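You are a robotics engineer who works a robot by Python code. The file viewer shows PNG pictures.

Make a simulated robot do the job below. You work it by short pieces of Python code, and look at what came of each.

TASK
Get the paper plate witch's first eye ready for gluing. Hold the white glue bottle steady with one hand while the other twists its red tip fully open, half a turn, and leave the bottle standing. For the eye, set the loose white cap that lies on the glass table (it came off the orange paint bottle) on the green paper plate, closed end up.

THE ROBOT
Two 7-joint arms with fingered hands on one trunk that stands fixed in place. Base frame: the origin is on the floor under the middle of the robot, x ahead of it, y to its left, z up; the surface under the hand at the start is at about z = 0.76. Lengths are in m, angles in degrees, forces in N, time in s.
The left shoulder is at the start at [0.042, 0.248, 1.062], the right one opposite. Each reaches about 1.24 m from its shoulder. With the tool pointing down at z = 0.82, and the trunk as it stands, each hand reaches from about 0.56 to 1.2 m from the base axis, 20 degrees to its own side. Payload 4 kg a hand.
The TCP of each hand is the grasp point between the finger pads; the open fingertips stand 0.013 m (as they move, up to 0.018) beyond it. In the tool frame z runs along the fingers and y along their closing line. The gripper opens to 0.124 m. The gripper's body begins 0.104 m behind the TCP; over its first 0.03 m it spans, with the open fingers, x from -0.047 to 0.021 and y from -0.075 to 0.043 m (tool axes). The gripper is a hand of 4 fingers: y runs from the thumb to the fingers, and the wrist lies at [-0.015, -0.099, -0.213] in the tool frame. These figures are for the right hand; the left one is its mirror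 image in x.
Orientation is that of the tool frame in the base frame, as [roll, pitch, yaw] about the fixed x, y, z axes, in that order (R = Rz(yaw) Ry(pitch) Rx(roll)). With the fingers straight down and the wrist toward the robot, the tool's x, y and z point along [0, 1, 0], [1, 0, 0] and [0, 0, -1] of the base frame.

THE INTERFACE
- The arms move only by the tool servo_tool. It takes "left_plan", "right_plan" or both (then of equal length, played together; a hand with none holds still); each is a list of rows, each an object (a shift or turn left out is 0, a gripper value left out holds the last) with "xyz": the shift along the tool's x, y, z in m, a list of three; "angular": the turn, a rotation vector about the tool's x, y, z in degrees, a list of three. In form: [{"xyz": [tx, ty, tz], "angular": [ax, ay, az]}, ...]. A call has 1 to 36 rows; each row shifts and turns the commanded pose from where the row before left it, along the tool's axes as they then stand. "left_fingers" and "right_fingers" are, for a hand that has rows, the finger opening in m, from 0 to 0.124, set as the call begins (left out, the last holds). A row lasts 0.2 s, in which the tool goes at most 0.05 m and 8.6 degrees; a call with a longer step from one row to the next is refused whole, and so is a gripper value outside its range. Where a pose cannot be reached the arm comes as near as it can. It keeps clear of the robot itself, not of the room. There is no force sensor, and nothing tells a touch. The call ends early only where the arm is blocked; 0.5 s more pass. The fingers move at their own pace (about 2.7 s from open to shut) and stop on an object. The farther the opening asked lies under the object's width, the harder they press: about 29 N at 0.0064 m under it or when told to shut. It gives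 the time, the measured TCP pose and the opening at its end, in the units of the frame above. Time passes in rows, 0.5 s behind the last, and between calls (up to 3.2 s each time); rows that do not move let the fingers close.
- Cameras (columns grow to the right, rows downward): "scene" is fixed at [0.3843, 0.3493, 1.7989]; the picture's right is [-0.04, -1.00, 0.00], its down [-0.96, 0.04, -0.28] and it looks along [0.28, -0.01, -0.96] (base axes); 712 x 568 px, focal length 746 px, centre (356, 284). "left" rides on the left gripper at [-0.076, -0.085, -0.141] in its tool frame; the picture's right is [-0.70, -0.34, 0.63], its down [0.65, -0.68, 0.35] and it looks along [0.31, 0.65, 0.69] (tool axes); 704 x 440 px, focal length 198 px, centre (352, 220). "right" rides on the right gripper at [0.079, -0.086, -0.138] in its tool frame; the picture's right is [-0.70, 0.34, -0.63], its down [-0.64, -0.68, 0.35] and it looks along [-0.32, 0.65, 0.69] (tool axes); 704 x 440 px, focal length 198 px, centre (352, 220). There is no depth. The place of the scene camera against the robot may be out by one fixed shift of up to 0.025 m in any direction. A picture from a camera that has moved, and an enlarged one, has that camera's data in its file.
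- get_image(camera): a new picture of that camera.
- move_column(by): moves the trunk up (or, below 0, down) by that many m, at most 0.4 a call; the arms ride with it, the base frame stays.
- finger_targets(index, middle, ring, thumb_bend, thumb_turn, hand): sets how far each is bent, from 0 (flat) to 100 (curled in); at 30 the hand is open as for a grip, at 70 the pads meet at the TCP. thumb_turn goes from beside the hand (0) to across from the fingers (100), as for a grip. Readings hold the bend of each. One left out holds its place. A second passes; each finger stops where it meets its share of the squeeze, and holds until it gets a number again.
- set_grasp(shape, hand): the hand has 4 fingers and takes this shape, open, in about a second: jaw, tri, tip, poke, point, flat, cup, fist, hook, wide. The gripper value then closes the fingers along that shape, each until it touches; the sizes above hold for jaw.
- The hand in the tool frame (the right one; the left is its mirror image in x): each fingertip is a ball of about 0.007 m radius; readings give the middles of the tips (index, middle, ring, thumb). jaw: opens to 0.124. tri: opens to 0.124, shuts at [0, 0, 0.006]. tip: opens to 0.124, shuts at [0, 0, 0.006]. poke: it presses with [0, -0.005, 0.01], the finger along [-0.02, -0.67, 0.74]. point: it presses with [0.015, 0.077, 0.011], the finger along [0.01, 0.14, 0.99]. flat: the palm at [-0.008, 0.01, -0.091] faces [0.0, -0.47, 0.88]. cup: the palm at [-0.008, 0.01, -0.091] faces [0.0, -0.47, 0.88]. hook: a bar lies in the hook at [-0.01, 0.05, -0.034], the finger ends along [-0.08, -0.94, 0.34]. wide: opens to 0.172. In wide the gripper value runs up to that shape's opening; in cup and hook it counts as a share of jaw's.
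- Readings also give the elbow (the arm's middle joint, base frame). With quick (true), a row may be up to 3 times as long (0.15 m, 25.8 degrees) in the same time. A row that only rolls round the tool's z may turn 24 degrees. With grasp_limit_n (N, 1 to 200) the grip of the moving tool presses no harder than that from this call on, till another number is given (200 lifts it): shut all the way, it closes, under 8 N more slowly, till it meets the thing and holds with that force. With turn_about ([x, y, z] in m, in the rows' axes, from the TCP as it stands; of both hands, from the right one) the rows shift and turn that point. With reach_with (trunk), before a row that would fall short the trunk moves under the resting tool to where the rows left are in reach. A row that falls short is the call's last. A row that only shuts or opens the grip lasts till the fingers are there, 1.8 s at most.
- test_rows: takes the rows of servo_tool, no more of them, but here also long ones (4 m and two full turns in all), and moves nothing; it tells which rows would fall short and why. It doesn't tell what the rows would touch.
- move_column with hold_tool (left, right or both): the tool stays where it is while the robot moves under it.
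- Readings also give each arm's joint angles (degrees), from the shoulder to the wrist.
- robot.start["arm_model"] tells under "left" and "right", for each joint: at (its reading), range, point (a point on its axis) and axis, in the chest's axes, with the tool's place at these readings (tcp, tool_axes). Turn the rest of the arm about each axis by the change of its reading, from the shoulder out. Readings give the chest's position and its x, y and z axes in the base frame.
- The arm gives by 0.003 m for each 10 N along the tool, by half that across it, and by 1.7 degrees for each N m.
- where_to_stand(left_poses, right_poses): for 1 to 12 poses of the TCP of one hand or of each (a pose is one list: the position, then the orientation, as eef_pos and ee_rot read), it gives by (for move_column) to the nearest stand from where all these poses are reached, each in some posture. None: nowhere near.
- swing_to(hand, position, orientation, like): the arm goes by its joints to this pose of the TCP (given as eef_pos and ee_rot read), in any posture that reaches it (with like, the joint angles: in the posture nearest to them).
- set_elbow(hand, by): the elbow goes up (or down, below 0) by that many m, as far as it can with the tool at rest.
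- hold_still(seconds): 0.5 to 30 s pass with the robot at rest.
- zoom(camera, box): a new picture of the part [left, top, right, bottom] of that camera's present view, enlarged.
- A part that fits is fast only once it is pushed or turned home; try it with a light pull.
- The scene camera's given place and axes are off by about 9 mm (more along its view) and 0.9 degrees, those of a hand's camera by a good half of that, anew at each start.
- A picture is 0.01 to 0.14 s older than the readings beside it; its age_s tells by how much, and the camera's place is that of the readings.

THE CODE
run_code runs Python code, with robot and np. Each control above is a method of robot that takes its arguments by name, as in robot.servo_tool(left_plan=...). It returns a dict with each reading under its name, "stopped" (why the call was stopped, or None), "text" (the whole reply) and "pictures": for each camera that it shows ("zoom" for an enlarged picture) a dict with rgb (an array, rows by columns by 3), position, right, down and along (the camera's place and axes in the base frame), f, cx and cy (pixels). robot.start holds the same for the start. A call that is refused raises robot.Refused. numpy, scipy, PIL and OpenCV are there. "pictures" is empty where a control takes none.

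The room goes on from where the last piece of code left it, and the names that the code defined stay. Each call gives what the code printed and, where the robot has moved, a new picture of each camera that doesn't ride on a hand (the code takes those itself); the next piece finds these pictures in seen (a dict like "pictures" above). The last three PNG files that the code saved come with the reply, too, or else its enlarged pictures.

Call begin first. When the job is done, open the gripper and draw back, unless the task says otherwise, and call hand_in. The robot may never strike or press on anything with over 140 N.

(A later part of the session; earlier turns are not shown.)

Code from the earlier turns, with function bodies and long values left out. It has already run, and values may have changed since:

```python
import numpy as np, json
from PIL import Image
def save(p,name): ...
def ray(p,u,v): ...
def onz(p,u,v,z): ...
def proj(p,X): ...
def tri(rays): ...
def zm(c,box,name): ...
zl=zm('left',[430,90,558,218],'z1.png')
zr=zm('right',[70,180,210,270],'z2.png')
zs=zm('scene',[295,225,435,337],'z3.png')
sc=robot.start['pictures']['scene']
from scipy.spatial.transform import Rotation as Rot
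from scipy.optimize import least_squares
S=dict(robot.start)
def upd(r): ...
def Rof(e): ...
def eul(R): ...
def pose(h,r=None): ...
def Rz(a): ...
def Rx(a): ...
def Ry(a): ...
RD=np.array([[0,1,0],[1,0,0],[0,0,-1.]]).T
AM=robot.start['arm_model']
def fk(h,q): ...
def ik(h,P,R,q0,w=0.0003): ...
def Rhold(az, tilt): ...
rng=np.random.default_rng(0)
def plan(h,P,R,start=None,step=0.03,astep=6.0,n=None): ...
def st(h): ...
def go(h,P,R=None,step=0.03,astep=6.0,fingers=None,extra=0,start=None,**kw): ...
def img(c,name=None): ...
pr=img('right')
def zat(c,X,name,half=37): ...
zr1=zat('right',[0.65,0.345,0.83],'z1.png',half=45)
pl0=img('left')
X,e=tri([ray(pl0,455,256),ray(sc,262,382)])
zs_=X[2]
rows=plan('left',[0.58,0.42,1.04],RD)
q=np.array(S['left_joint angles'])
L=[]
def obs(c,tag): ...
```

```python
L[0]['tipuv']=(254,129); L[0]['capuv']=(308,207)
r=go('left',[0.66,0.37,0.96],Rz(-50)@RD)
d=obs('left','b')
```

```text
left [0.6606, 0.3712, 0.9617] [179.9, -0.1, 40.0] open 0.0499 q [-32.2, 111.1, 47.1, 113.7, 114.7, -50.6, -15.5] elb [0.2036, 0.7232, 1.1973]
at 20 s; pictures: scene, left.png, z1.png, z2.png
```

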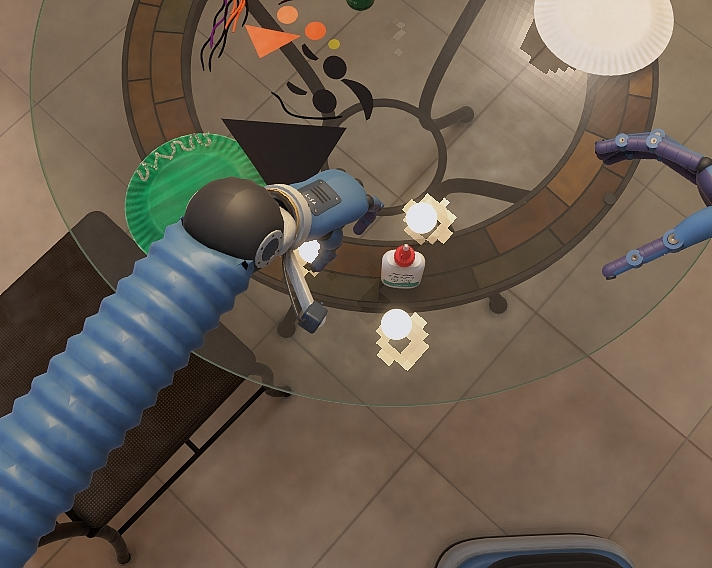

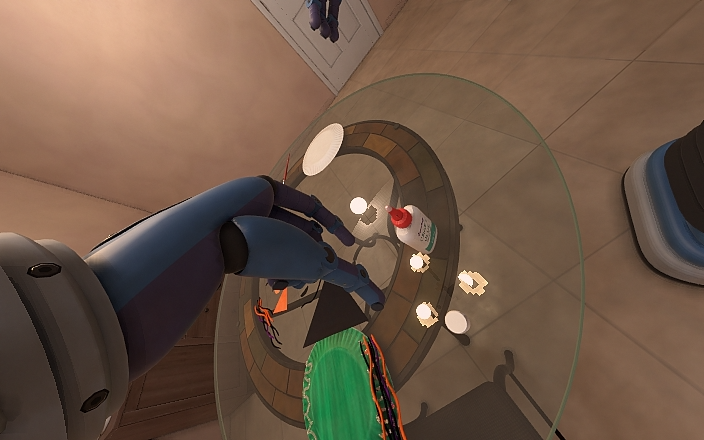

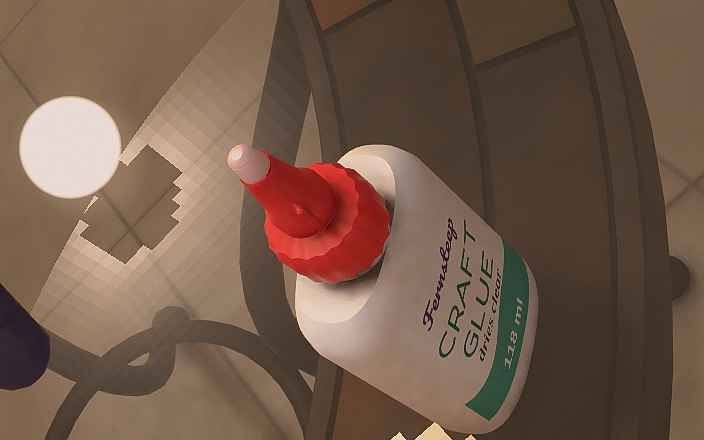

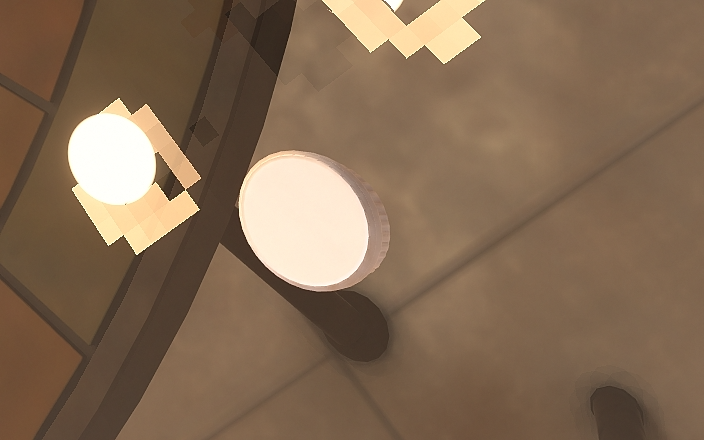

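```python
L[1]['tipuv']=(236,154); L[1]['capuv']=(305,220)
r=go('left',[0.73,0.32,0.96],Rz(-100)@RD)
d=obs('left','c')
```

```text
left [0.73, 0.3195, 0.9568] [-180.0, -0.1, -10.2] open 0.0499 q [-51.5, 125.9, 60.8, 93.1, 142.0, -71.6, -74.0] elb [0.3375, 0.6501, 1.2126]
at 23 s; pictures: scene, left.png, z1.png, z2.png
```

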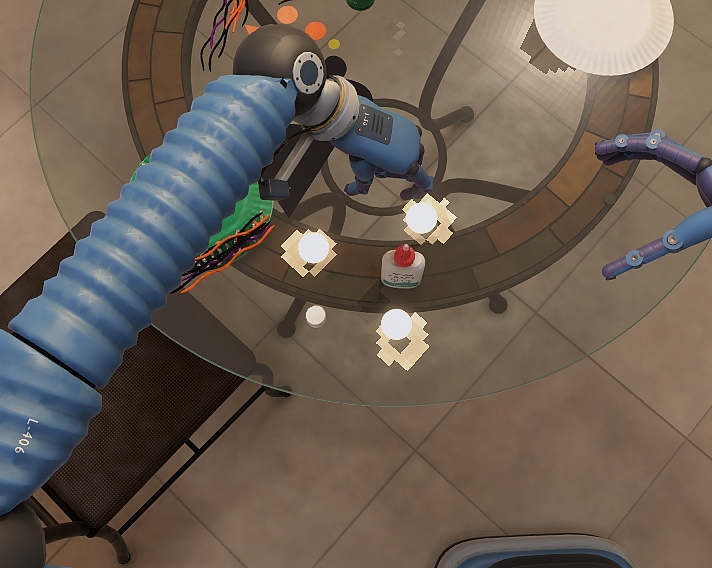

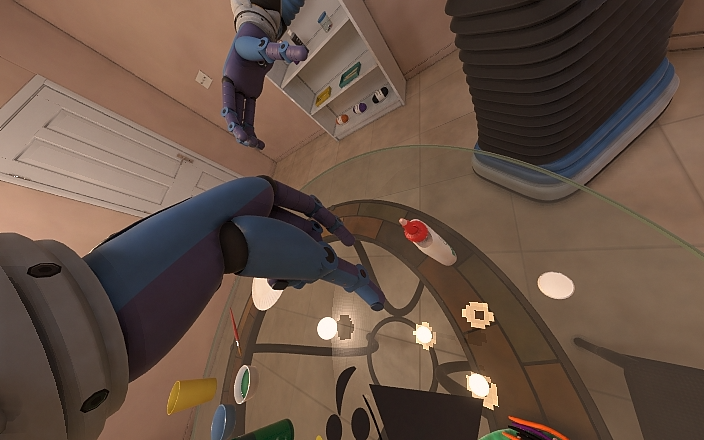

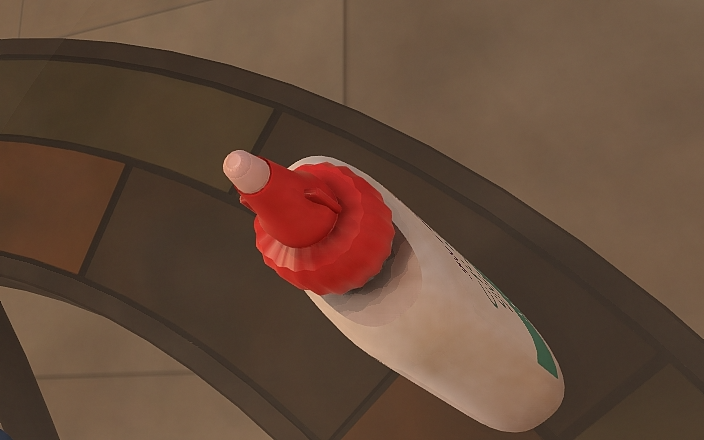

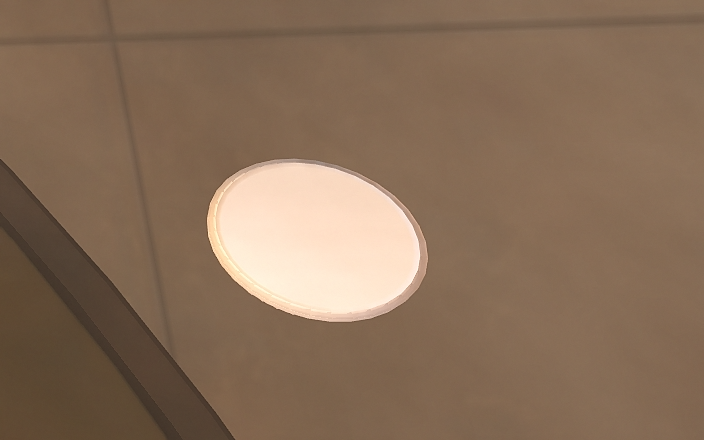

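```python
L[2]['tipuv']=(232,160); L[2]['capuv']=(315,237)
r=go('left',[0.65,0.33,0.96],Rz(0)@RD)
r=go('left',[0.62,0.29,0.96],Rz(75)@RD)
d=obs('left','d')
```

```text
left [0.6509, 0.3307, 0.9624] [-179.9, -0.3, 89.9] open 0.0499 q [-17.6, 126.6, 27.7, 125.1, 78.8, -48.4, 67.1] elb [0.2168, 0.6551, 1.3356]
left [0.6201, 0.289, 0.9602] [-179.7, 0.3, 165.1] open 0.0499 q [-31.8, 138.6, 44.6, 122.5, 92.2, -94.1, 140.4] elb [0.3224, 0.5724, 1.3557]
at 30 s; pictures: scene, left.png, z1.png, z2.png
```

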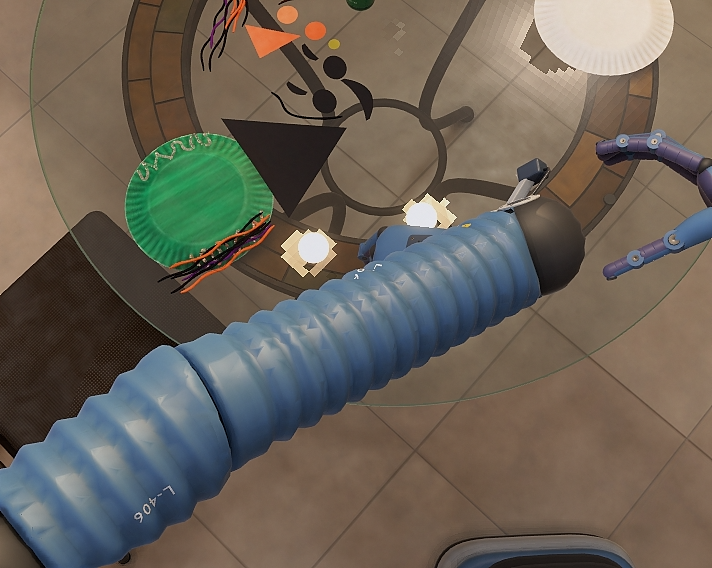

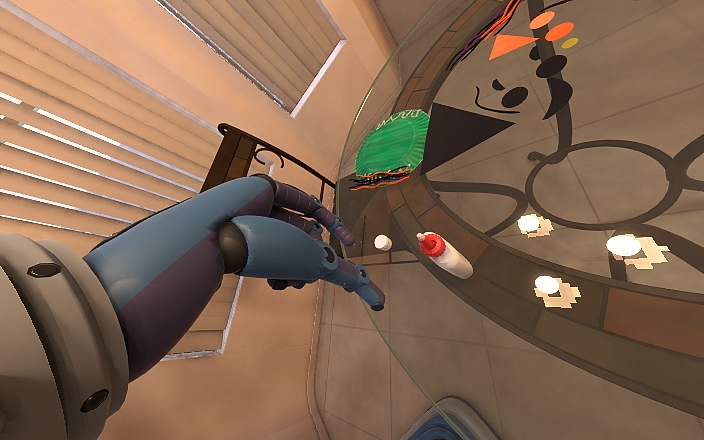

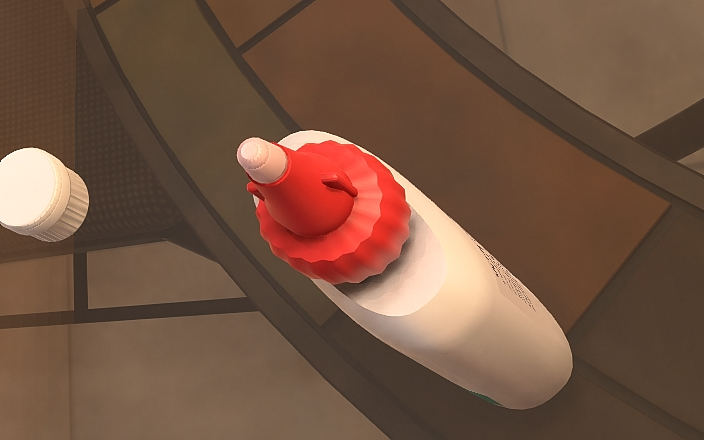

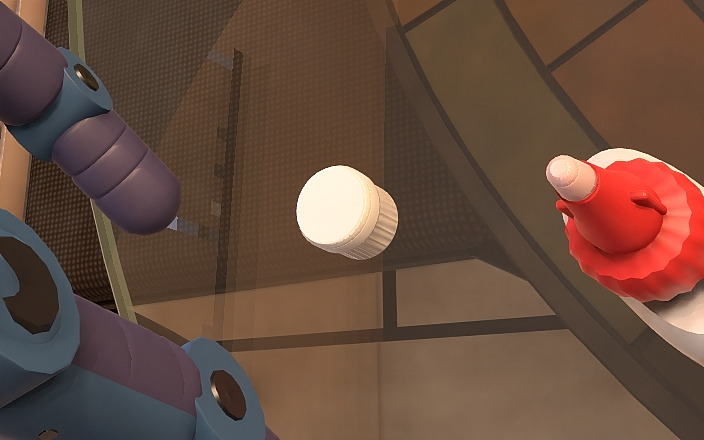

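```python
L[3]['tipuv']=(248,151); L[3]['capuv']=(330,206)
def corr(p,c):
    A=np.array([p['right'],p['down'],p['along']]).T
    U,_,Vt=np.linalg.svd(A); A=U@Vt
    A2=A@Rot.from_rotvec(c[3:6]).as_matrix()
    q=dict(p); q['position']=np.array(p['position'])+A@c[:3]; q['right'],q['down'],q['along']=A2.T
    return q
OB=[]
for d in L:
    OB+= [('left',d['tip'],0,d['tipuv']),('left',d['cap'],1,d['capuv'])]
OB+=[('left',zl,0,(305,63)),('left',zl,1,(239,359))]
OB+=[('right',zr,0,(548,190)),('right',zr,1,(109,189)),('right',zr1,0,(342,87)),('right',zr1,1,(267,324))]
OB+=[('scene',zs,0,(565,103)),('scene',zs,1,(104,459))]
ci={'left':0,'right':1,'scene':2}
def solveBA(OB,X0,verbose=True):
    def f(x):
        C=x[:18].reshape(3,6); X=x[18:].reshape(-1,3); res=[]
        for c,p,i,uv in OB:
            o,d=ray(corr(p,C[ci[c]]),*uv); v=X[i]-o
            res+=list(np.cross(v,d)/(0.0005+0.001*np.linalg.norm(v)))
        res+=list(C[0,:3]/0.004)+list(C[0,3:]/0.007)+list(C[1,:3]/0.004)+list(C[1,3:]/0.007)+list(C[2,:3]/0.015)+list(C[2,3:]/0.012)
        return np.array(res)
    s=least_squares(f,np.r_[np.zeros(18),np.ravel(X0)],x_scale=0.01)
    cov=np.linalg.inv(s.jac.T@s.jac); sd=np.sqrt(np.diag(cov))
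    C=s.x[:18].reshape(3,6); X=s.x[18:].reshape(-1,3)
    if verbose:
        print(C.round(4)); print(X.round(4)); print('sd',sd[18:].round(4))
        print([ (c[0],i,round(float(np.linalg.norm(np.cross(X[i]-ray(corr(p,C[ci[c]]),*uv)[0],ray(corr(p,C[ci[c]]),*uv)[1])))*1000,1)) for c,p,i,uv in OB])
    return C,X
CC,XX=solveBA(OB,[[0.675,0.288,0.9],[0.62,0.41,0.78]])
```

```text
[[ 0.0032  0.0007 -0.006   0.0072 -0.0036 -0.0034]
 [ 0.0085 -0.007  -0.0038  0.0029  0.0032  0.0034]
 [-0.0086  0.0089  0.0083 -0.0005 -0.0049  0.0055]]
[[0.6764 0.2882 0.9087]
 [0.6233 0.4099 0.7853]]
sd [0.0004 0.0005 0.0025 0.0006 0.0007 0.003 ]
[('l', 0, 0.7), ('l', 1, 0.4), ('l', 0, 0.5), ('l', 1, 1.0), ('l', 0, 0.5), ('l', 1, 0.3), ('l', 0, 0.3), ('l', 1, 0.2), ('l', 0, 0.8), ('l', 1, 0.3), ('r', 0, 1.2), ('r', 1, 0.6), ('r', 0, 0.3), ('r', 1, 0.7), ('s', 0, 0.8), ('s', 1, 0.8)]
at 30 s; pictures: none, as the robot has not moved
```

```python
r=go('left',[0.60,0.38,0.97],Rz(0)@RD)
Rt=Rz(-10)@Ry(-40)@RD
print(Rt[:,2])
rows=plan('left',[0.60,0.39,0.90],Rt); print(robot.test_rows(left_plan=rows)['text'])
r=go('left',[0.60,0.39,0.90],Rt)
d=obs('left','e')
```

```text
left [0.5988, 0.3802, 0.9707] [-179.8, -0.2, 89.8] open 0.0499 q [-21.2, 108.2, 39.7, 129.5, 76.7, -64.0, 57.4] elb [0.1572, 0.7322, 1.2075]
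[ 0.63302222 -0.1116189  -0.76604444]
every row is in reach
left fingertips at the last pose, as now bent (base frame): [[0.629, 0.386, 0.916], [0.561, 0.407, 0.938], [0.555, 0.422, 0.944], [0.581, 0.393, 0.873]]
left [0.6022, 0.3887, 0.9] [140.1, -0.1, 80.4] open 0.0499 q [-25.4, 82.3, 27.1, 141.0, 11.8, -39.5, 72.7] elb [0.0422, 0.7642, 1.0023]
at 36 s; pictures: scene, left.png, z1.png, z2.png
```

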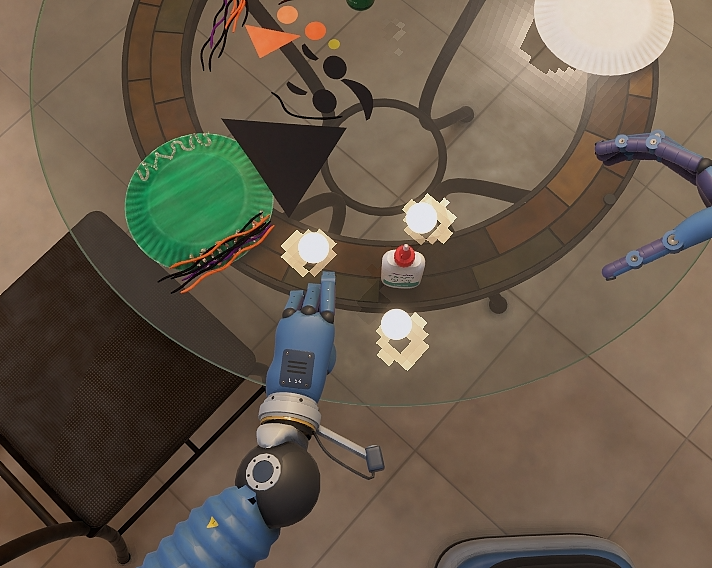

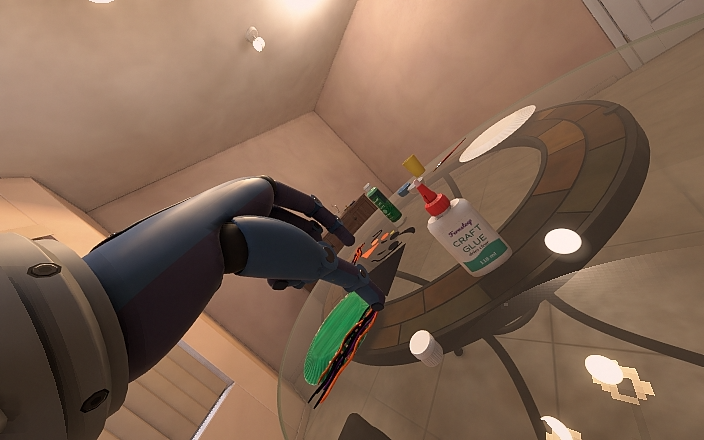

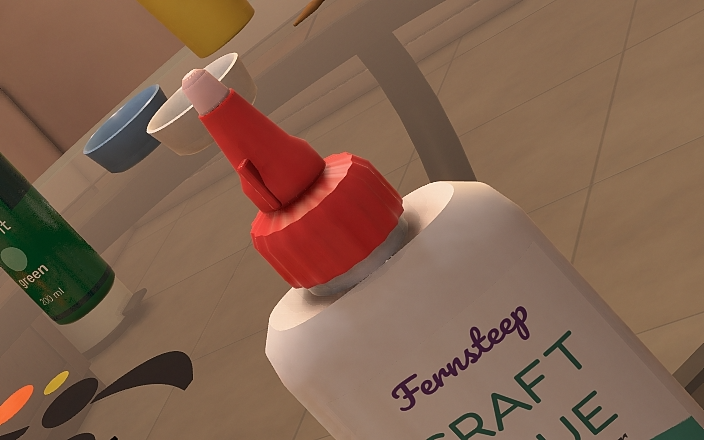

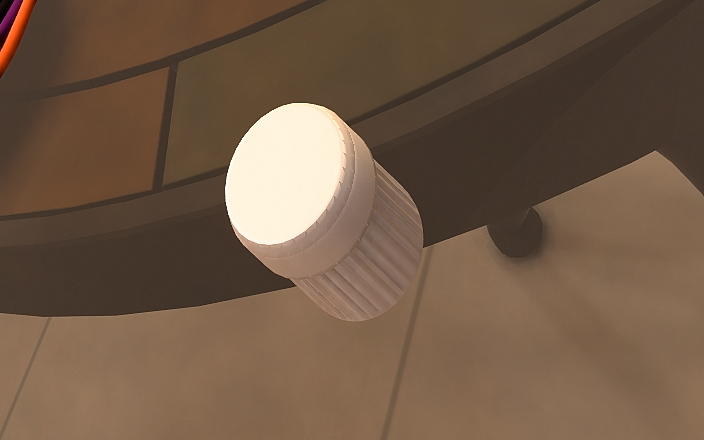

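```python
L[4]['tipuv']=(191,76); L[4]['capuv']=(284,173)
OB+= [('left',L[4]['tip'],0,L[4]['tipuv']),('left',L[4]['cap'],1,L[4]['capuv'])]
CC,XX=solveBA(OB,XX)
def cp(p,c='left'): return corr(p,CC[ci[c]])
def axr(p,uv,A):
    # nearest approach of the ray to the vertical axis through A: (radius, z)
    o,d=ray(p,*uv); t=((A[:2]-o[:2])@d[:2])/(d[:2]@d[:2]); X=o+t*d
    return round(float(np.linalg.norm(X[:2]-A[:2])),4),round(float(X[2]),4)
p=cp(L[4]['tip'])
for n,uv in dict(coneTopL=(198,118),coneTopR=(232,89),coneBotR=(326,162),collTopL=(251,230),collTopR=(362,158),collBotR=(403,205),collBotL=(285,281),shL=(266,345),shR=(490,185)).items(): print(n,axr(p,uv,XX[0]))
p=cp(L[4]['cap'])
for n,uv in dict(topR=(335,111),midR=(368,150),skR=(378,165),botR=(415,210),topL=(232,225),midL=(275,270),botL=(325,311)).items(): print(n,axr(p,uv,XX[1]))
# wings
w1=tri([ray(cp(L[0]['tip']),280,208),ray(cp(L[1]['tip']),298,209),ray(cp(L[2]['tip']),310,194),ray(cp(L[4]['tip']),243,164),ray(cp(L[3]['tip']),253,187)])
w2=tri([ray(cp(L[0]['tip']),296,147),ray(cp(L[2]['tip']),244,200),ray(cp(L[3]['tip']),330,180)])
print(w1,w2); dw=w2[0]-w1[0]; print(np.degrees(np.arctan2(dw[1],dw[0])),np.linalg.norm(dw),(w1[0]+w2[0])/2)
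zb=zat('left',[0.676,0.288,0.80],'z1.png',half=40)
```

```text
[[ 0.0038  0.0012 -0.0047  0.0064 -0.0021 -0.0034]
 [ 0.0095 -0.0066 -0.0049  0.0036  0.004   0.0016]
 [-0.0086  0.0092  0.0085 -0.0008 -0.0047  0.0051]]
[[0.6765 0.288  0.9068]
 [0.6233 0.4099 0.7828]]
sd [0.0004 0.0004 0.0012 0.0006 0.0007 0.0013]
[('l', 0, 0.9), ('l', 1, 0.7), ('l', 0, 0.6), ('l', 1, 0.7), ('l', 0, 0.6), ('l', 1, 0.4), ('l', 0, 0.3), ('l', 1, 0.4), ('l', 0, 0.9), ('l', 1, 0.4), ('r', 0, 1.1), ('r', 1, 0.4), ('r', 0, 0.4), ('r', 1, 0.7), ('s', 0, 0.8), ('s', 1, 0.8), ('l', 0, 0.6), ('l', 1, 0.7)]
coneTopL (0.0039, 0.8989)
coneTopR (0.0045, 0.8989)
coneBotR (0.0083, 0.875)
collTopL (0.0112, 0.8738)
collTopR (0.0137, 0.8711)
collBotR (0.0135, 0.8581)
collBotL (0.0131, 0.8607)
shL (0.0248, 0.8528)
shR (0.0276, 0.8514)
topR (0.0152, 0.7822)
midR (0.0143, 0.7719)
skR (0.0136, 0.7683)
botR (0.0124, 0.7565)
topL (0.0125, 0.7851)
midL (0.013, 0.773)
botL (0.0122, 0.7598)
(array([0.67198269, 0.293287  , 0.88711652]), [0.0008, 0.0001, 0.0004, 0.0008, 0.0003]) (array([0.68172011, 0.28271034, 0.88687259]), [0.0003, 0.0005, 0.0005])
-47.36573593491756 0.014378545191135832 [0.6768514  0.28799867 0.88699456]
at 36 s; pictures: z1.png
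```

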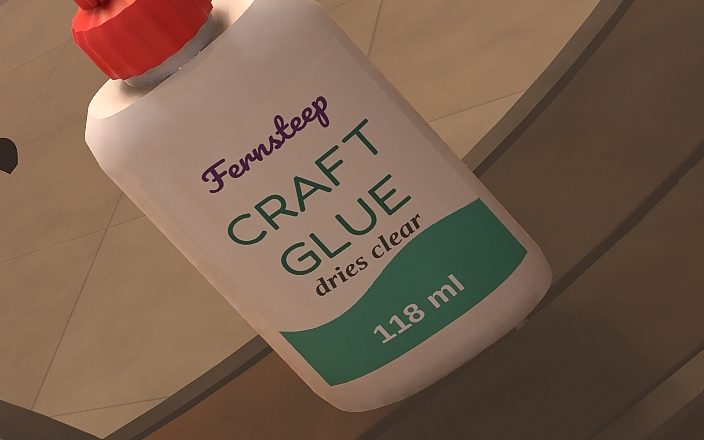

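```python
a1=tri([ray(cp(zb),330,385),ray(cp(L[1]['tip']),493,420),ray(cp(zs,'scene'),449,292)])
a2=tri([ray(cp(zb),527,253),ray(cp(L[1]['tip']),531,270),ray(cp(L[0]['tip']),535,371),ray(cp(zs,'scene'),626,305)])
b1=tri([ray(cp(zb),279,331),ray(cp(L[1]['tip']),466,404),ray(cp(zs,'scene'),451,272)])
b2=tri([ray(cp(zb),478,198),ray(cp(L[1]['tip']),504,242),ray(cp(L[0]['tip']),524,336),ray(cp(zs,'scene'),629,286)])
for u,v in((a1,a2),(b1,b2)):
    dd=u[0]-v[0]; print(u,v,np.degrees(np.arctan2(dd[1],dd[0])),(u[0]+v[0])/2)
# top-down rectified views
import cv2
def rect(p,ctr,z,half=0.045,n=450):
    g=np.linspace(half,-half,n); Xg,Yg=np.meshgrid(g,g,indexing='ij')
    P=np.stack([ctr[0]+Xg,ctr[1]+Yg,np.full_like(Xg,z)],-1)-p['position']
    w=P@p['along']; u=p['cx']+p['f']*(P@p['right'])/w; v=p['cy']+p['f']*(P@p['down'])/w
    return cv2.remap(np.asarray(p['rgb']).astype(np.uint8),(u-0.5).astype(np.float32),(v-0.5).astype(np.float32),cv2.INTER_LINEAR)
ims=[rect(cp(L[i]['tip']),XX[0],0.853) for i in (0,1,3)]+[rect(cp(zs,'scene'),XX[0],0.853)]
Image.fromarray(np.vstack([np.hstack(ims[:2]),np.hstack(ims[2:])])).save('r.png')
q=np.array([-51.5, 125.9, 60.8, 93.1, 142.0, -71.6, -74.0])
for a in (-100,-120,-137,-150):
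    q,e=ik('left',np.array([0.6765,0.288,0.889]),Rz(a)@RD,q)
    print(a,round(e,4),q.round(0),np.round(fk('left',q)[2][3],3),np.round(fk('left',q)[2][5],3))
```

```text
(array([0.66818444, 0.31293638, 0.77419579]), [0.0002, 0.0002, 0.0001]) (array([0.66209932, 0.26592148, 0.7731275 ]), [0.0017, 0.0022, 0.0017, 0.0021]) 82.62521964313646 [0.66514188 0.28942893 0.77366164]
(array([0.66898797, 0.31288101, 0.7917064 ]), [0.0002, 0.0002, 0.0002]) (array([0.6632445 , 0.26492688, 0.79009956]), [0.0008, 0.0007, 0.001, 0.0007]) 83.17022330877089 [0.66611623 0.28890394 0.79090298]
-100 0.0001 [-55. 123.  58. 103. 138. -63. -72.] [0.327 0.662 1.192] [0.709 0.383 1.102]
-120 0.0001 [-58. 127.  61.  98. 141. -75. -89.] [0.355 0.643 1.188] [0.739 0.366 1.102]
-137 0.0001 [ -59.  130.   62.   96.  140.  -85. -102.] [0.377 0.624 1.188] [0.759 0.345 1.102]
-150 0.0 [ -60.  132.   63.   94.  139.  -92. -112.] [0.392 0.61  1.189] [0.77  0.325 1.102]
at 36 s; pictures: r.png
```

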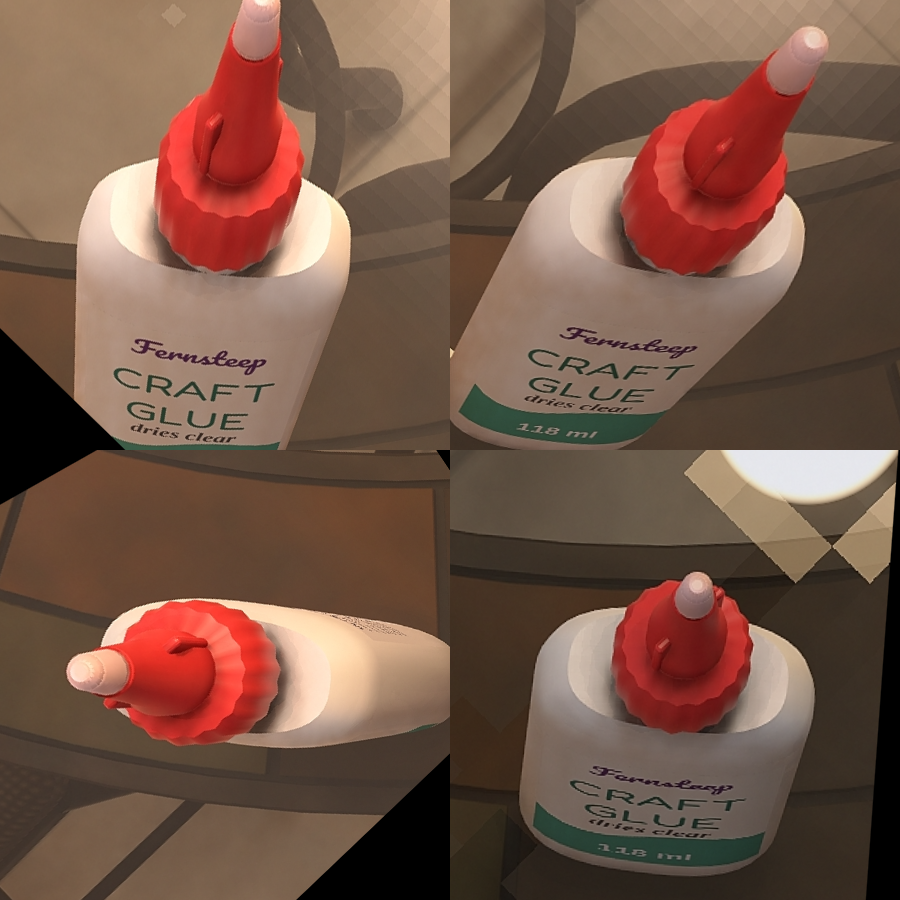

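```python
r=go('left',[0.60,0.43,0.99],Rz(-20)@RD)
B=np.array([0.6766,0.288,0]); RH=Rhold(83,20); ah=np.array([np.cos(np.radians(83)),np.sin(np.radians(83)),0])
PH=B+[0,0,0.817]-0.003*ah
pre=PH-0.11*ah+[0,0,0.02]
rows=plan('right',pre,RH)+plan('right',PH,RH,start=(pre,RH)); print(robot.test_rows(right_plan=rows)['text'])
r=go('right',pre+[0,-0.02,0.06],RH,fingers=0.09)
r=go('right',pre,RH)
pr=img('right'); zr2=zat('right',[0.676,0.288,0.85],'z1.png',half=60)
```

```text
left [0.5996, 0.4327, 0.9898] [179.7, 0.0, 69.8] open 0.0499 q [-22.0, 99.3, 43.5, 123.5, 90.1, -61.1, 22.5] elb [0.1178, 0.7566, 1.1491]
every row is in reach
right fingertips at the last pose, as now bent (base frame): [[0.744, 0.284, 0.823], [0.744, 0.278, 0.807], [0.743, 0.268, 0.793], [0.607, 0.294, 0.817]]
right [0.6622, 0.1552, 0.8983] [-179.2, -70.2, 82.4] open 0.0903 q [80.3, 35.0, -83.4, 122.3, 12.3, -45.6, 145.1] elb [0.467, -0.5161, 0.9324]
right [0.6629, 0.1753, 0.837] [179.4, -69.9, 83.4] open 0.0903 q [74.1, 32.1, -83.8, 119.1, 5.0, -45.1, 145.5] elb [0.4603, -0.4953, 0.8786]
at 41 s; pictures: scene, right.png, z1.png
```

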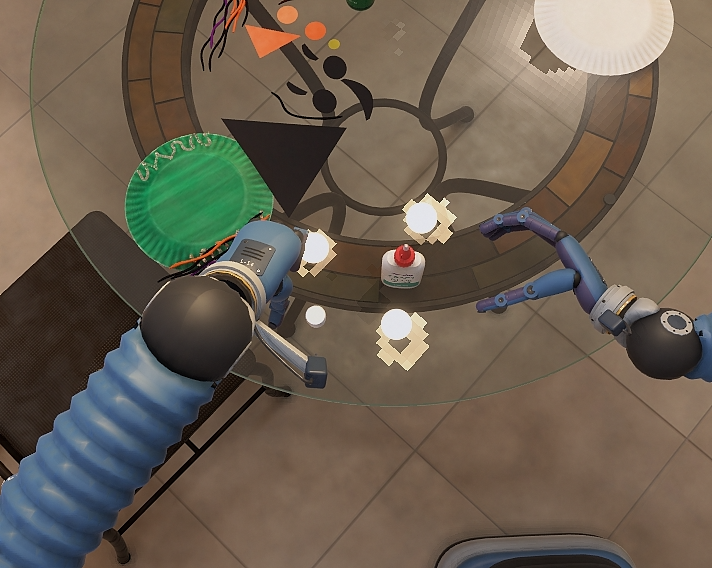

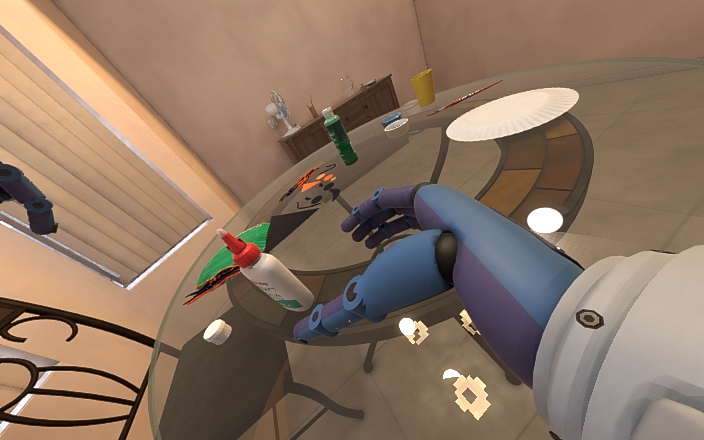

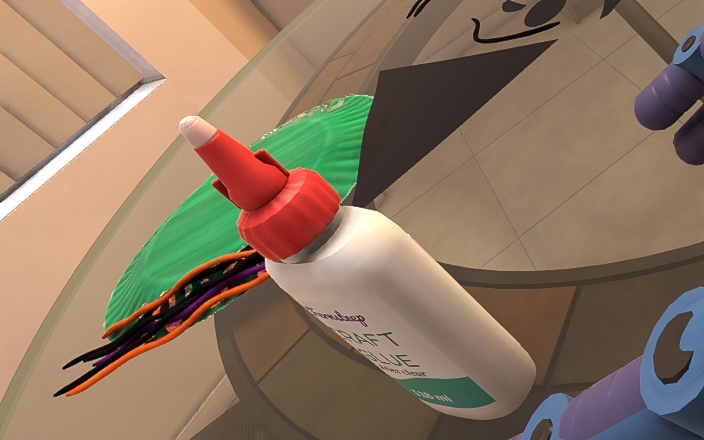

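```python
print(proj(cp(zr2,'right'),XX[0]))
OB+=[('right',zr2,0,(184,123))]
r=go('right',PH-0.04*ah,RH,step=0.02)
r=go('right',PH,RH,step=0.01,extra=2)
pr=img('right'); zr3=zat('right',[0.676,0.288,0.865],'z1.png',half=70); print(proj(cp(zr3,'right'),XX[0]))
zs2=zm('scene',[350,200,500,320],'z2.png')
```

```text
[186.53445143 115.00629981]
right [0.6704, 0.2457, 0.8161] [-179.8, -69.9, 82.8] open 0.0903 q [72.8, 24.0, -84.4, 112.8, 2.7, -46.5, 145.9] elb [0.4819, -0.4264, 0.8595]
right [0.6769, 0.285, 0.8174] [-179.8, -69.9, 82.8] open 0.0903 q [73.7, 19.4, -84.0, 109.7, 3.2, -48.0, 145.3] elb [0.4977, -0.3888, 0.8515]
[208.62624513 114.77226763]
at 44 s; pictures: scene, right.png, z1.png, z2.png
```

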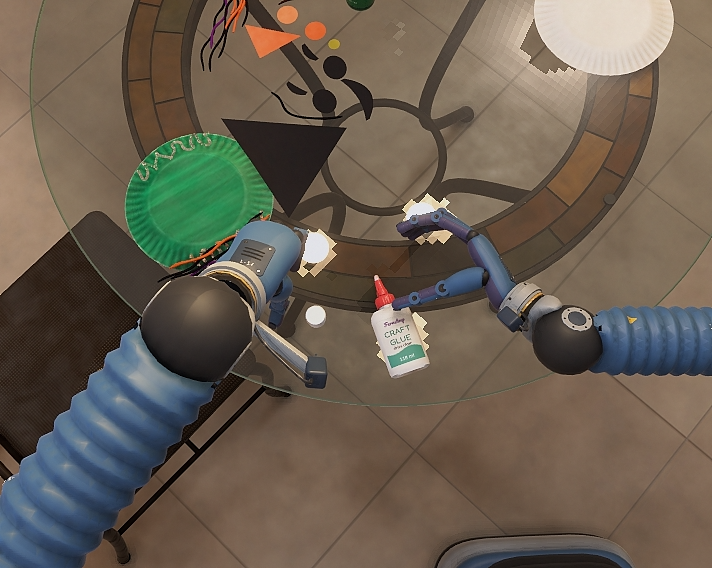

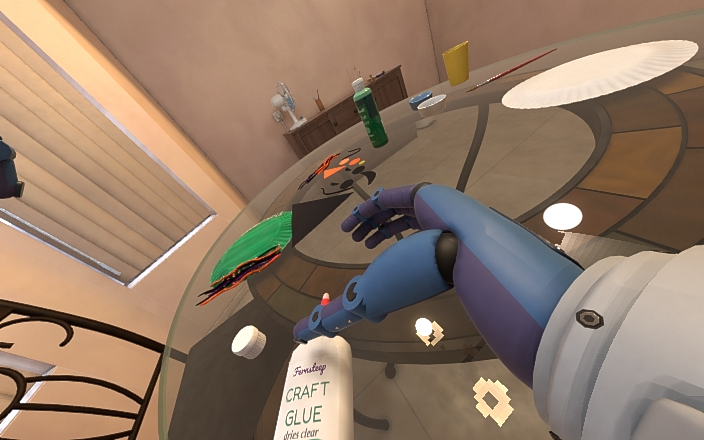

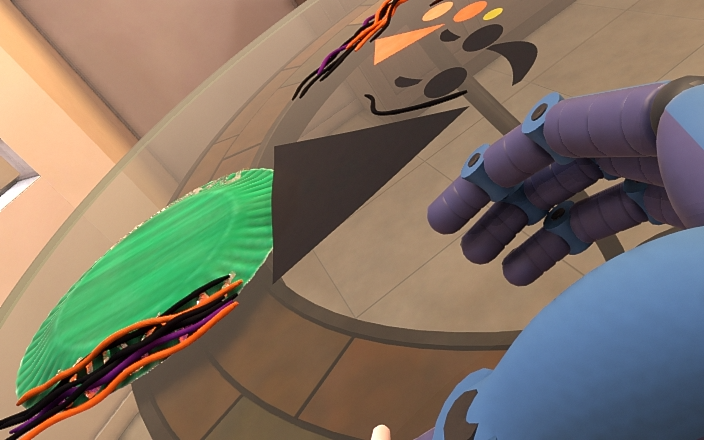

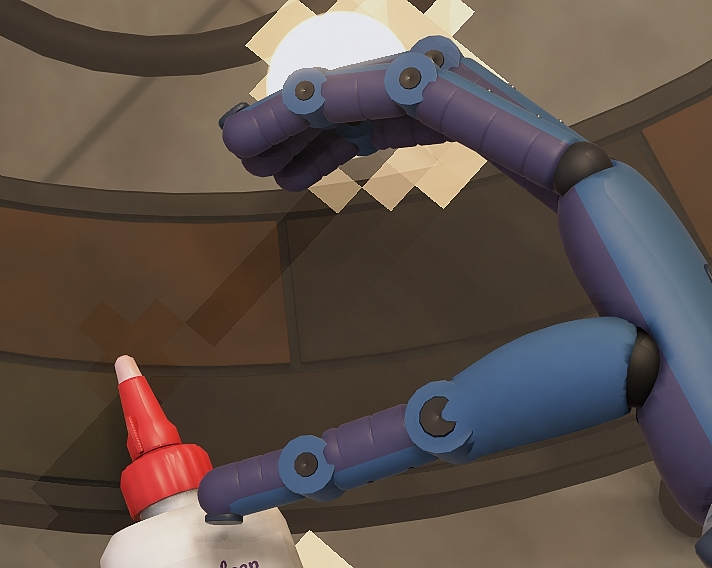

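```python
p0,_=pose('right')
r=go('right',p0+[0,0,0.07],RH,step=0.015)
r=go('right',p0+[0,-0.12,0.13],RH,step=0.03)
zs3=zm('scene',[300,240,480,400],'z1.png')
pl=img('left'); pr=img('right')
```

```text
right [0.6764, 0.2849, 0.8866] [-179.8, -69.9, 82.8] open 0.0903 q [79.0, 19.5, -82.2, 112.4, 10.2, -51.4, 143.8] elb [0.5156, -0.3884, 0.8958]
right [0.6772, 0.1671, 0.9455] [-179.8, -69.9, 82.8] open 0.0903 q [84.1, 33.2, -80.3, 121.3, 19.4, -47.9, 141.5] elb [0.4841, -0.5022, 0.9507]
at 47 s; pictures: scene, z1.png, left.png, right.png
```

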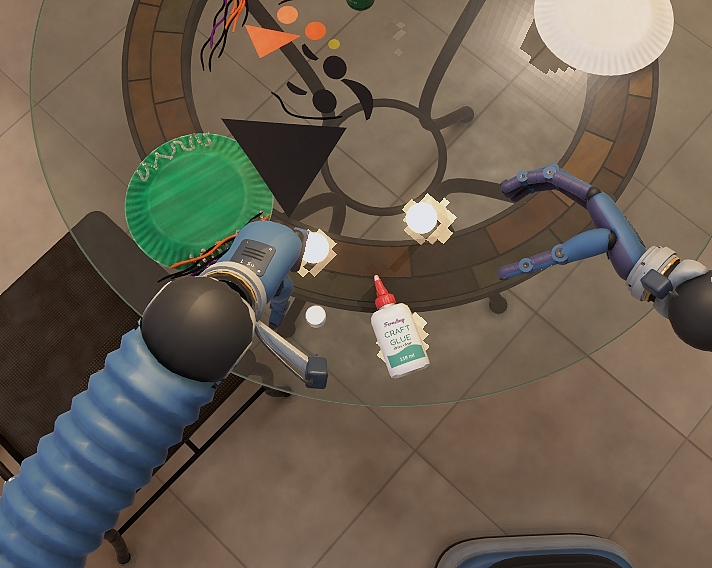

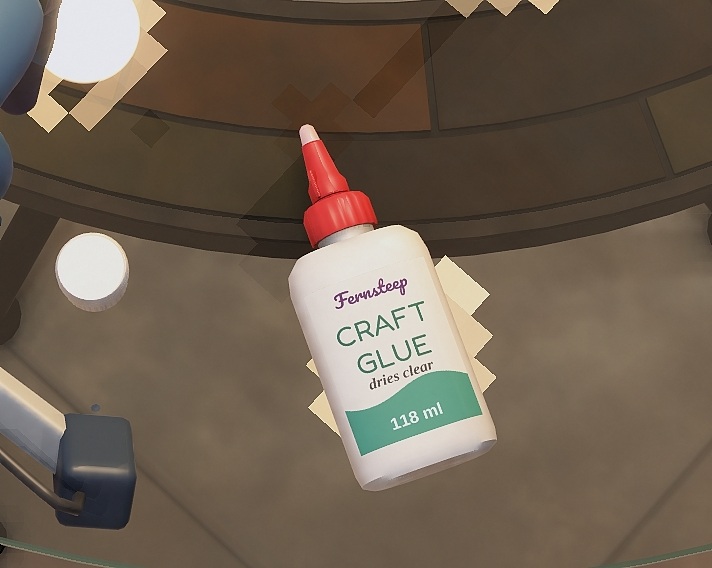

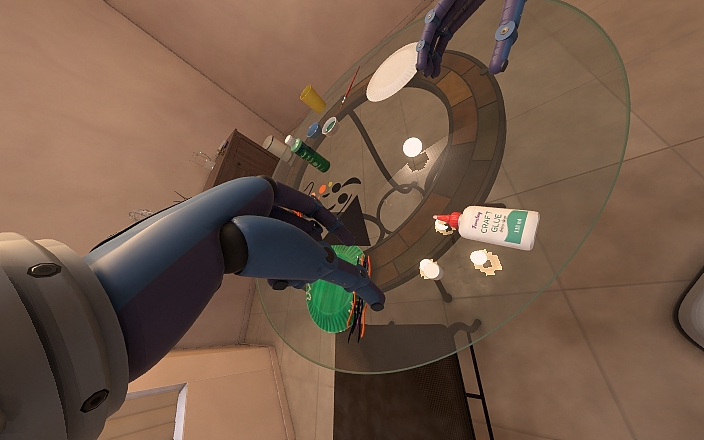

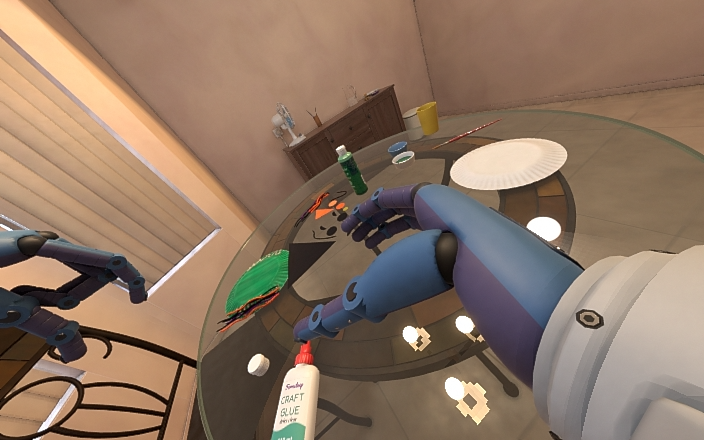

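```python
zl4=zat('left',[0.60,0.31,0.775],'z1.png',half=42)
ia=rect(cp(zl4),[0.61,0.31],0.7745,half=0.09,n=720); ib=rect(cp(zs3,'scene'),[0.61,0.31],0.7745,half=0.09,n=720)
Image.fromarray(np.hstack([ia,ib])).save('r.png')
```

```text
at 47 s; pictures: z1.png, r.png
```

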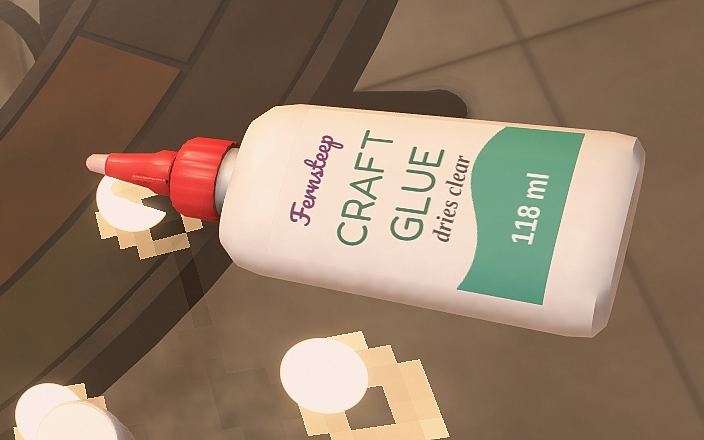

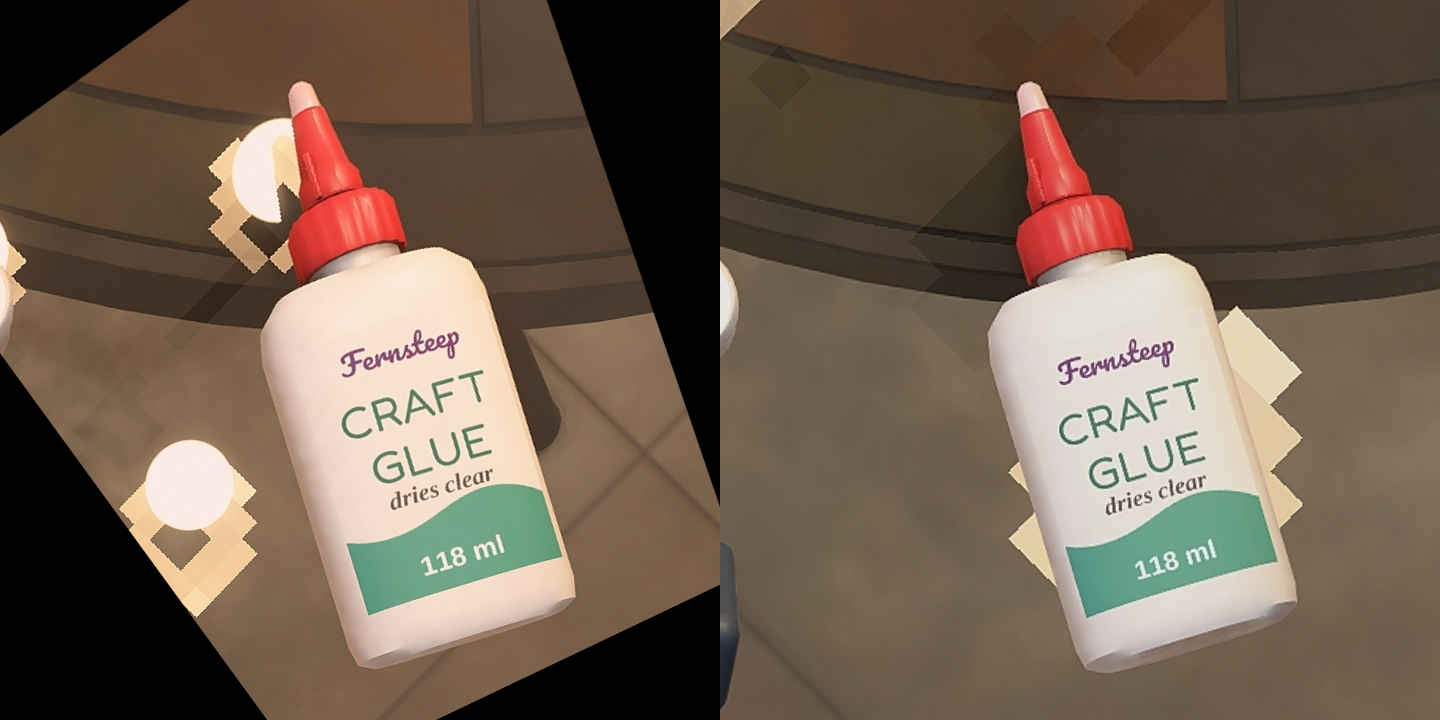

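```python
hd=16.7; td=np.array([np.cos(np.radians(hd)),np.sin(np.radians(hd)),0]); base=np.array([0.5405,0.2828,0.7745])
G=base+0.055*td
def frames(sign,tilt,azend):
    # sign +1: tool y to the left of the bottle
    Rs=Rz(hd)@Ry(tilt)@Rz(90*sign)@RD
    Re=Rz(azend)@Ry(tilt-90)@Rz(90*sign)@RD
    return Rs,Re
def sols(h,P,R,n=25):
    lo,hi=np.array(AM[h]['range']).T; out=[]
    for k in range(n):
        q,e=ik(h,P,R,rng.uniform(lo,hi)*0.8,1e-5)
        if e<0.01: out.append((min((q-lo).min(),(hi-q).min()),q))
    out.sort(key=lambda t:-t[0]); return out
for h,sg in (('left',1),('left',-1),('right',-1)):
    Rs,Re=frames(sg,18,-7)
    print(h,sg,Rs[:,2].round(2),Re[:,2].round(2))
    for nm,P,R in (('start',G,Rs),('end',np.array([0.6766,0.288,0.815]),Re)):
        o=sols(h,P,R,12)
        for m,q in o[:4]: print('  ',nm,round(m),q.round(0),fk(h,q)[2][3].round(2),fk(h,q)[2][5].round(2))
```

```text
left 1 [-0.3  -0.09 -0.95] [ 0.94 -0.12 -0.31]
   start 3 [ 111.   47. -115.  110.  100. -112.  162.] [0.42 0.6  1.13] [0.67 0.22 0.98]
   start 3 [ 111.   47. -115.  110.  100. -112.  162.] [0.42 0.6  1.13] [0.67 0.22 0.98]
   start 3 [ 131.   34. -144.  110.  112.  -91.  156.] [0.43 0.52 1.27] [0.67 0.22 0.98]
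   end 10 [ 14.  15. -13. 134. -36. -79. 118.] [0.12 0.37 0.56] [0.46 0.21 0.87]
   end 10 [ 11.  -6.  -1. 134. 143.  65. -81.] [0.1  0.19 0.55] [0.46 0.21 0.87]
   end 10 [ 11.  -5.  -2. 134. 143.  66. -80.] [0.1  0.2  0.54] [0.46 0.21 0.87]
   end 9 [  47.   54.  -59.  134.  -17. -102.  163.] [0.26 0.65 0.81] [0.46 0.21 0.87]
left -1 [-0.3  -0.09 -0.95] [ 0.94 -0.12 -0.31]
   start 33 [ 95.  68. -96. 111. 122. -60. -37.] [0.27 0.71 1.04] [0.64 0.42 0.97]
   start 29 [ 113.   66. -118.  111.  -50.   54.  138.] [0.28 0.71 1.1 ] [0.64 0.42 0.97]
   start 26 [ 83.  68. -81. 111. -62.  64. 146.] [0.26 0.71 1.  ] [0.64 0.42 0.97]
   start 26 [ 82.  68. -80. 111. -62.  65. 146.] [0.26 0.71 1.  ] [0.64 0.42 0.97]
   end 16 [  14.   22.   10.  128. -112.   68.   73.] [0.13 0.44 0.58] [0.49 0.41 0.9 ]
   end 16 [  13.   42.   -1.  128. -108.   47.   81.] [0.1  0.59 0.67] [0.49 0.41 0.9 ]
   end 16 [  13.   46.   -4.  128. -107.   43.   83.] [0.1  0.62 0.7 ] [0.49 0.41 0.9 ]
   end 16 [  14.   53.   -8.  128. -107.   36.   87.] [0.11 0.66 0.74] [0.49 0.41 0.9 ]
right -1 [-0.3  -0.09 -0.95] [ 0.94 -0.12 -0.31]
   start 3 [ 108.  -20. -111.   67.  107. -112.  149.] [ 0.52 -0.04  1.12] [0.61 0.41 0.98]
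   start 3 [ 108.  -20. -111.   67.  107. -112.  149.] [ 0.52 -0.04  1.12] [0.61 0.41 0.98]
   start 3 [ 108.  -20. -111.   67.  107. -112.  149.] [ 0.52 -0.04  1.12] [0.61 0.41 0.98]
at 47 s; pictures: none, as the robot has not moved
```

```python
r=go('right',[0.63,0.07,0.92],RH)
TILT=25; Rs,Re=frames(-1,TILT,-7)
G=base+0.058*td
r=upd(robot.set_grasp(shape='tri',hand='left'))
for o in (0.085,0.07,0.056,0.045,0.013,0.085):
    r=upd(robot.servo_tool(left_plan=[{}],left_fingers=o)); print(o,S['left_fingertips'],S['left_opening'])
up=np.array([0,0,1.]); PE=np.array([0.6766,0.288,0.76+0.058])
rows=plan('left',G+0.12*up,Rs,n=6)+plan('left',G,Rs,start=(G+0.12*up,Rs),n=3)+plan('left',G+0.12*up,Rs,start=(G,Rs),n=3)+plan('left',PE+0.07*up,Re,start=(G+0.12*up,Rs),n=12)+plan('left',PE,Re,start=(PE+0.07*up,Re),n=3)+plan('left',PE-0.08*Re[:,2],Re,start=(PE,Re),n=3)
print(robot.test_rows(left_plan=rows)['text'])
r=go('left',G+0.12*up,Rs)
pl=img('left'); pr=img('right')
```

```text
right [0.6298, 0.0699, 0.9208] [-179.8, -70.0, 82.7] open 0.0903 q [79.9, 45.6, -80.0, 130.9, 17.1, -44.4, 141.8] elb [0.4088, -0.5939, 0.9465]
0.085 [[-0.0093, 0.0488, 0.0053], [0.0091, 0.0494, 0.0039], [0.0247, -0.0103, -0.0669], [0.0005, -0.0505, 0.0042]] 0.0835
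0.07 [[-0.0093, 0.042, 0.0047], [0.009, 0.0419, 0.0051], [0.024, -0.0094, -0.0658], [0.0008, -0.0421, 0.0058]] 0.0685
0.056 [[-0.0094, 0.0344, 0.0054], [0.0094, 0.0361, 0.0042], [0.024, -0.0104, -0.0669], [-0.0001, -0.0363, 0.0063]] 0.0557
0.045 [[-0.0084, 0.029, 0.0034], [0.0083, 0.0288, 0.0039], [0.0243, -0.0113, -0.0662], [-0.0001, -0.0297, 0.0076]] 0.0437
0.013 [[-0.0097, 0.0133, 0.0048], [0.0088, 0.0139, 0.0056], [0.0245, -0.0102, -0.0671], [-0.0001, -0.0128, 0.0066]] 0.013
0.085 [[-0.0092, 0.0493, 0.0052], [0.009, 0.0484, 0.0047], [0.0245, -0.0102, -0.0671], [-0.0005, -0.0494, 0.0038]] 0.0859
every row is in reach
left fingertips at the last pose, as now bent (base frame): [[0.599, 0.248, 0.841], [0.606, 0.247, 0.857], [0.555, 0.313, 0.902], [0.614, 0.346, 0.85]]
left [0.5946, 0.3006, 0.8941] [-179.7, 25.2, 16.9] open 0.086 q [-50.0, 117.2, 52.7, 108.5, 144.2, -62.3, -40.6] elb [0.2814, 0.6961, 1.1853]
at 60 s; pictures: scene, left.png, right.png
```

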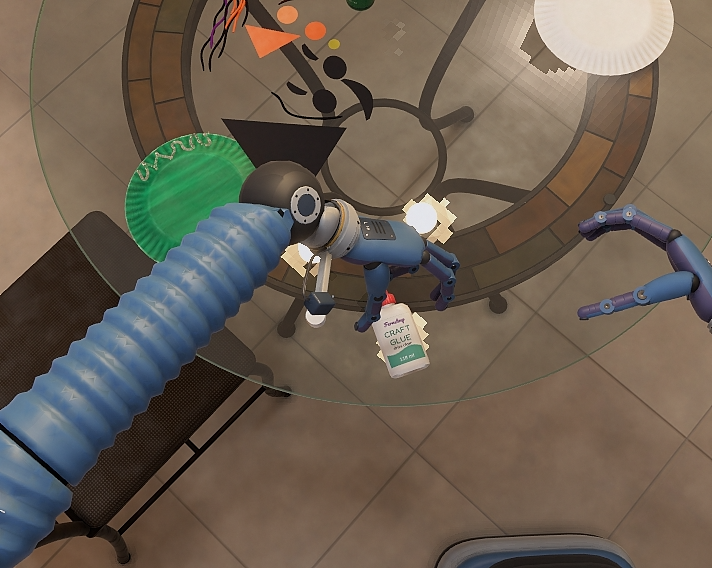

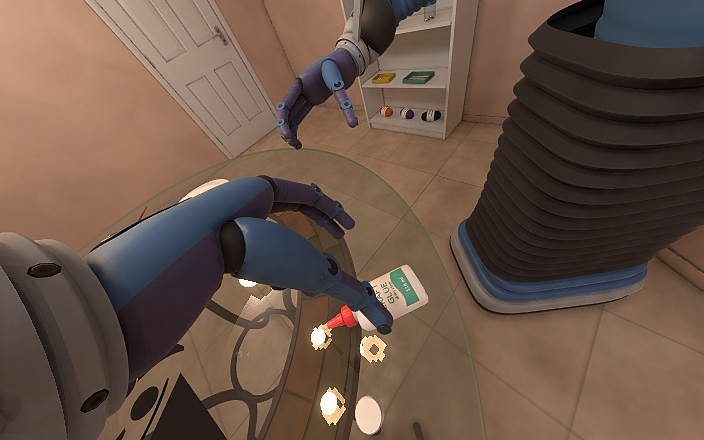

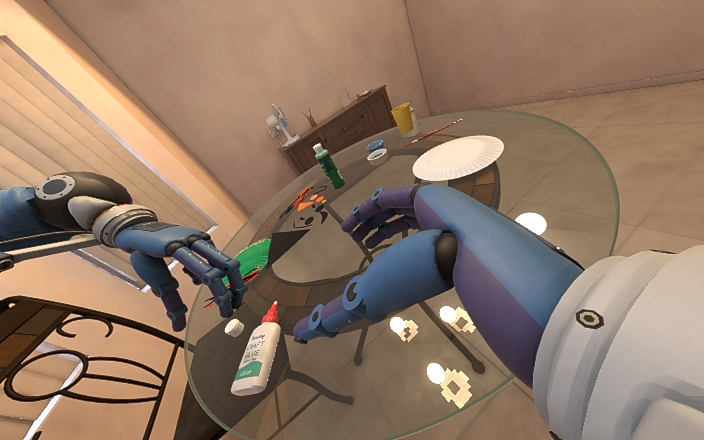

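```python
TG=G+np.array([0,0,0.001])-0.005*Rs[:,2]
print(TG)
r=go('left',TG+0.04*up,Rs,step=0.02,extra=1)
zl5=zat('left',G,'z1.png',half=65)
zr5=zat('right',G+[0,0,0.02],'z2.png',half=55)
ia=rect(cp(zl5),[0.61,0.31],0.7745,half=0.09,n=720); Image.fromarray(ia).save('r.png')
```

```text
[0.59807767 0.30007413 0.78003154]
left [0.5988, 0.2986, 0.8205] [179.9, 24.9, 16.7] open 0.086 q [-55.7, 118.2, 51.0, 107.8, 142.9, -57.1, -45.2] elb [0.2957, 0.6936, 1.1597]
at 61 s; pictures: scene, z1.png, z2.png, r.png
```

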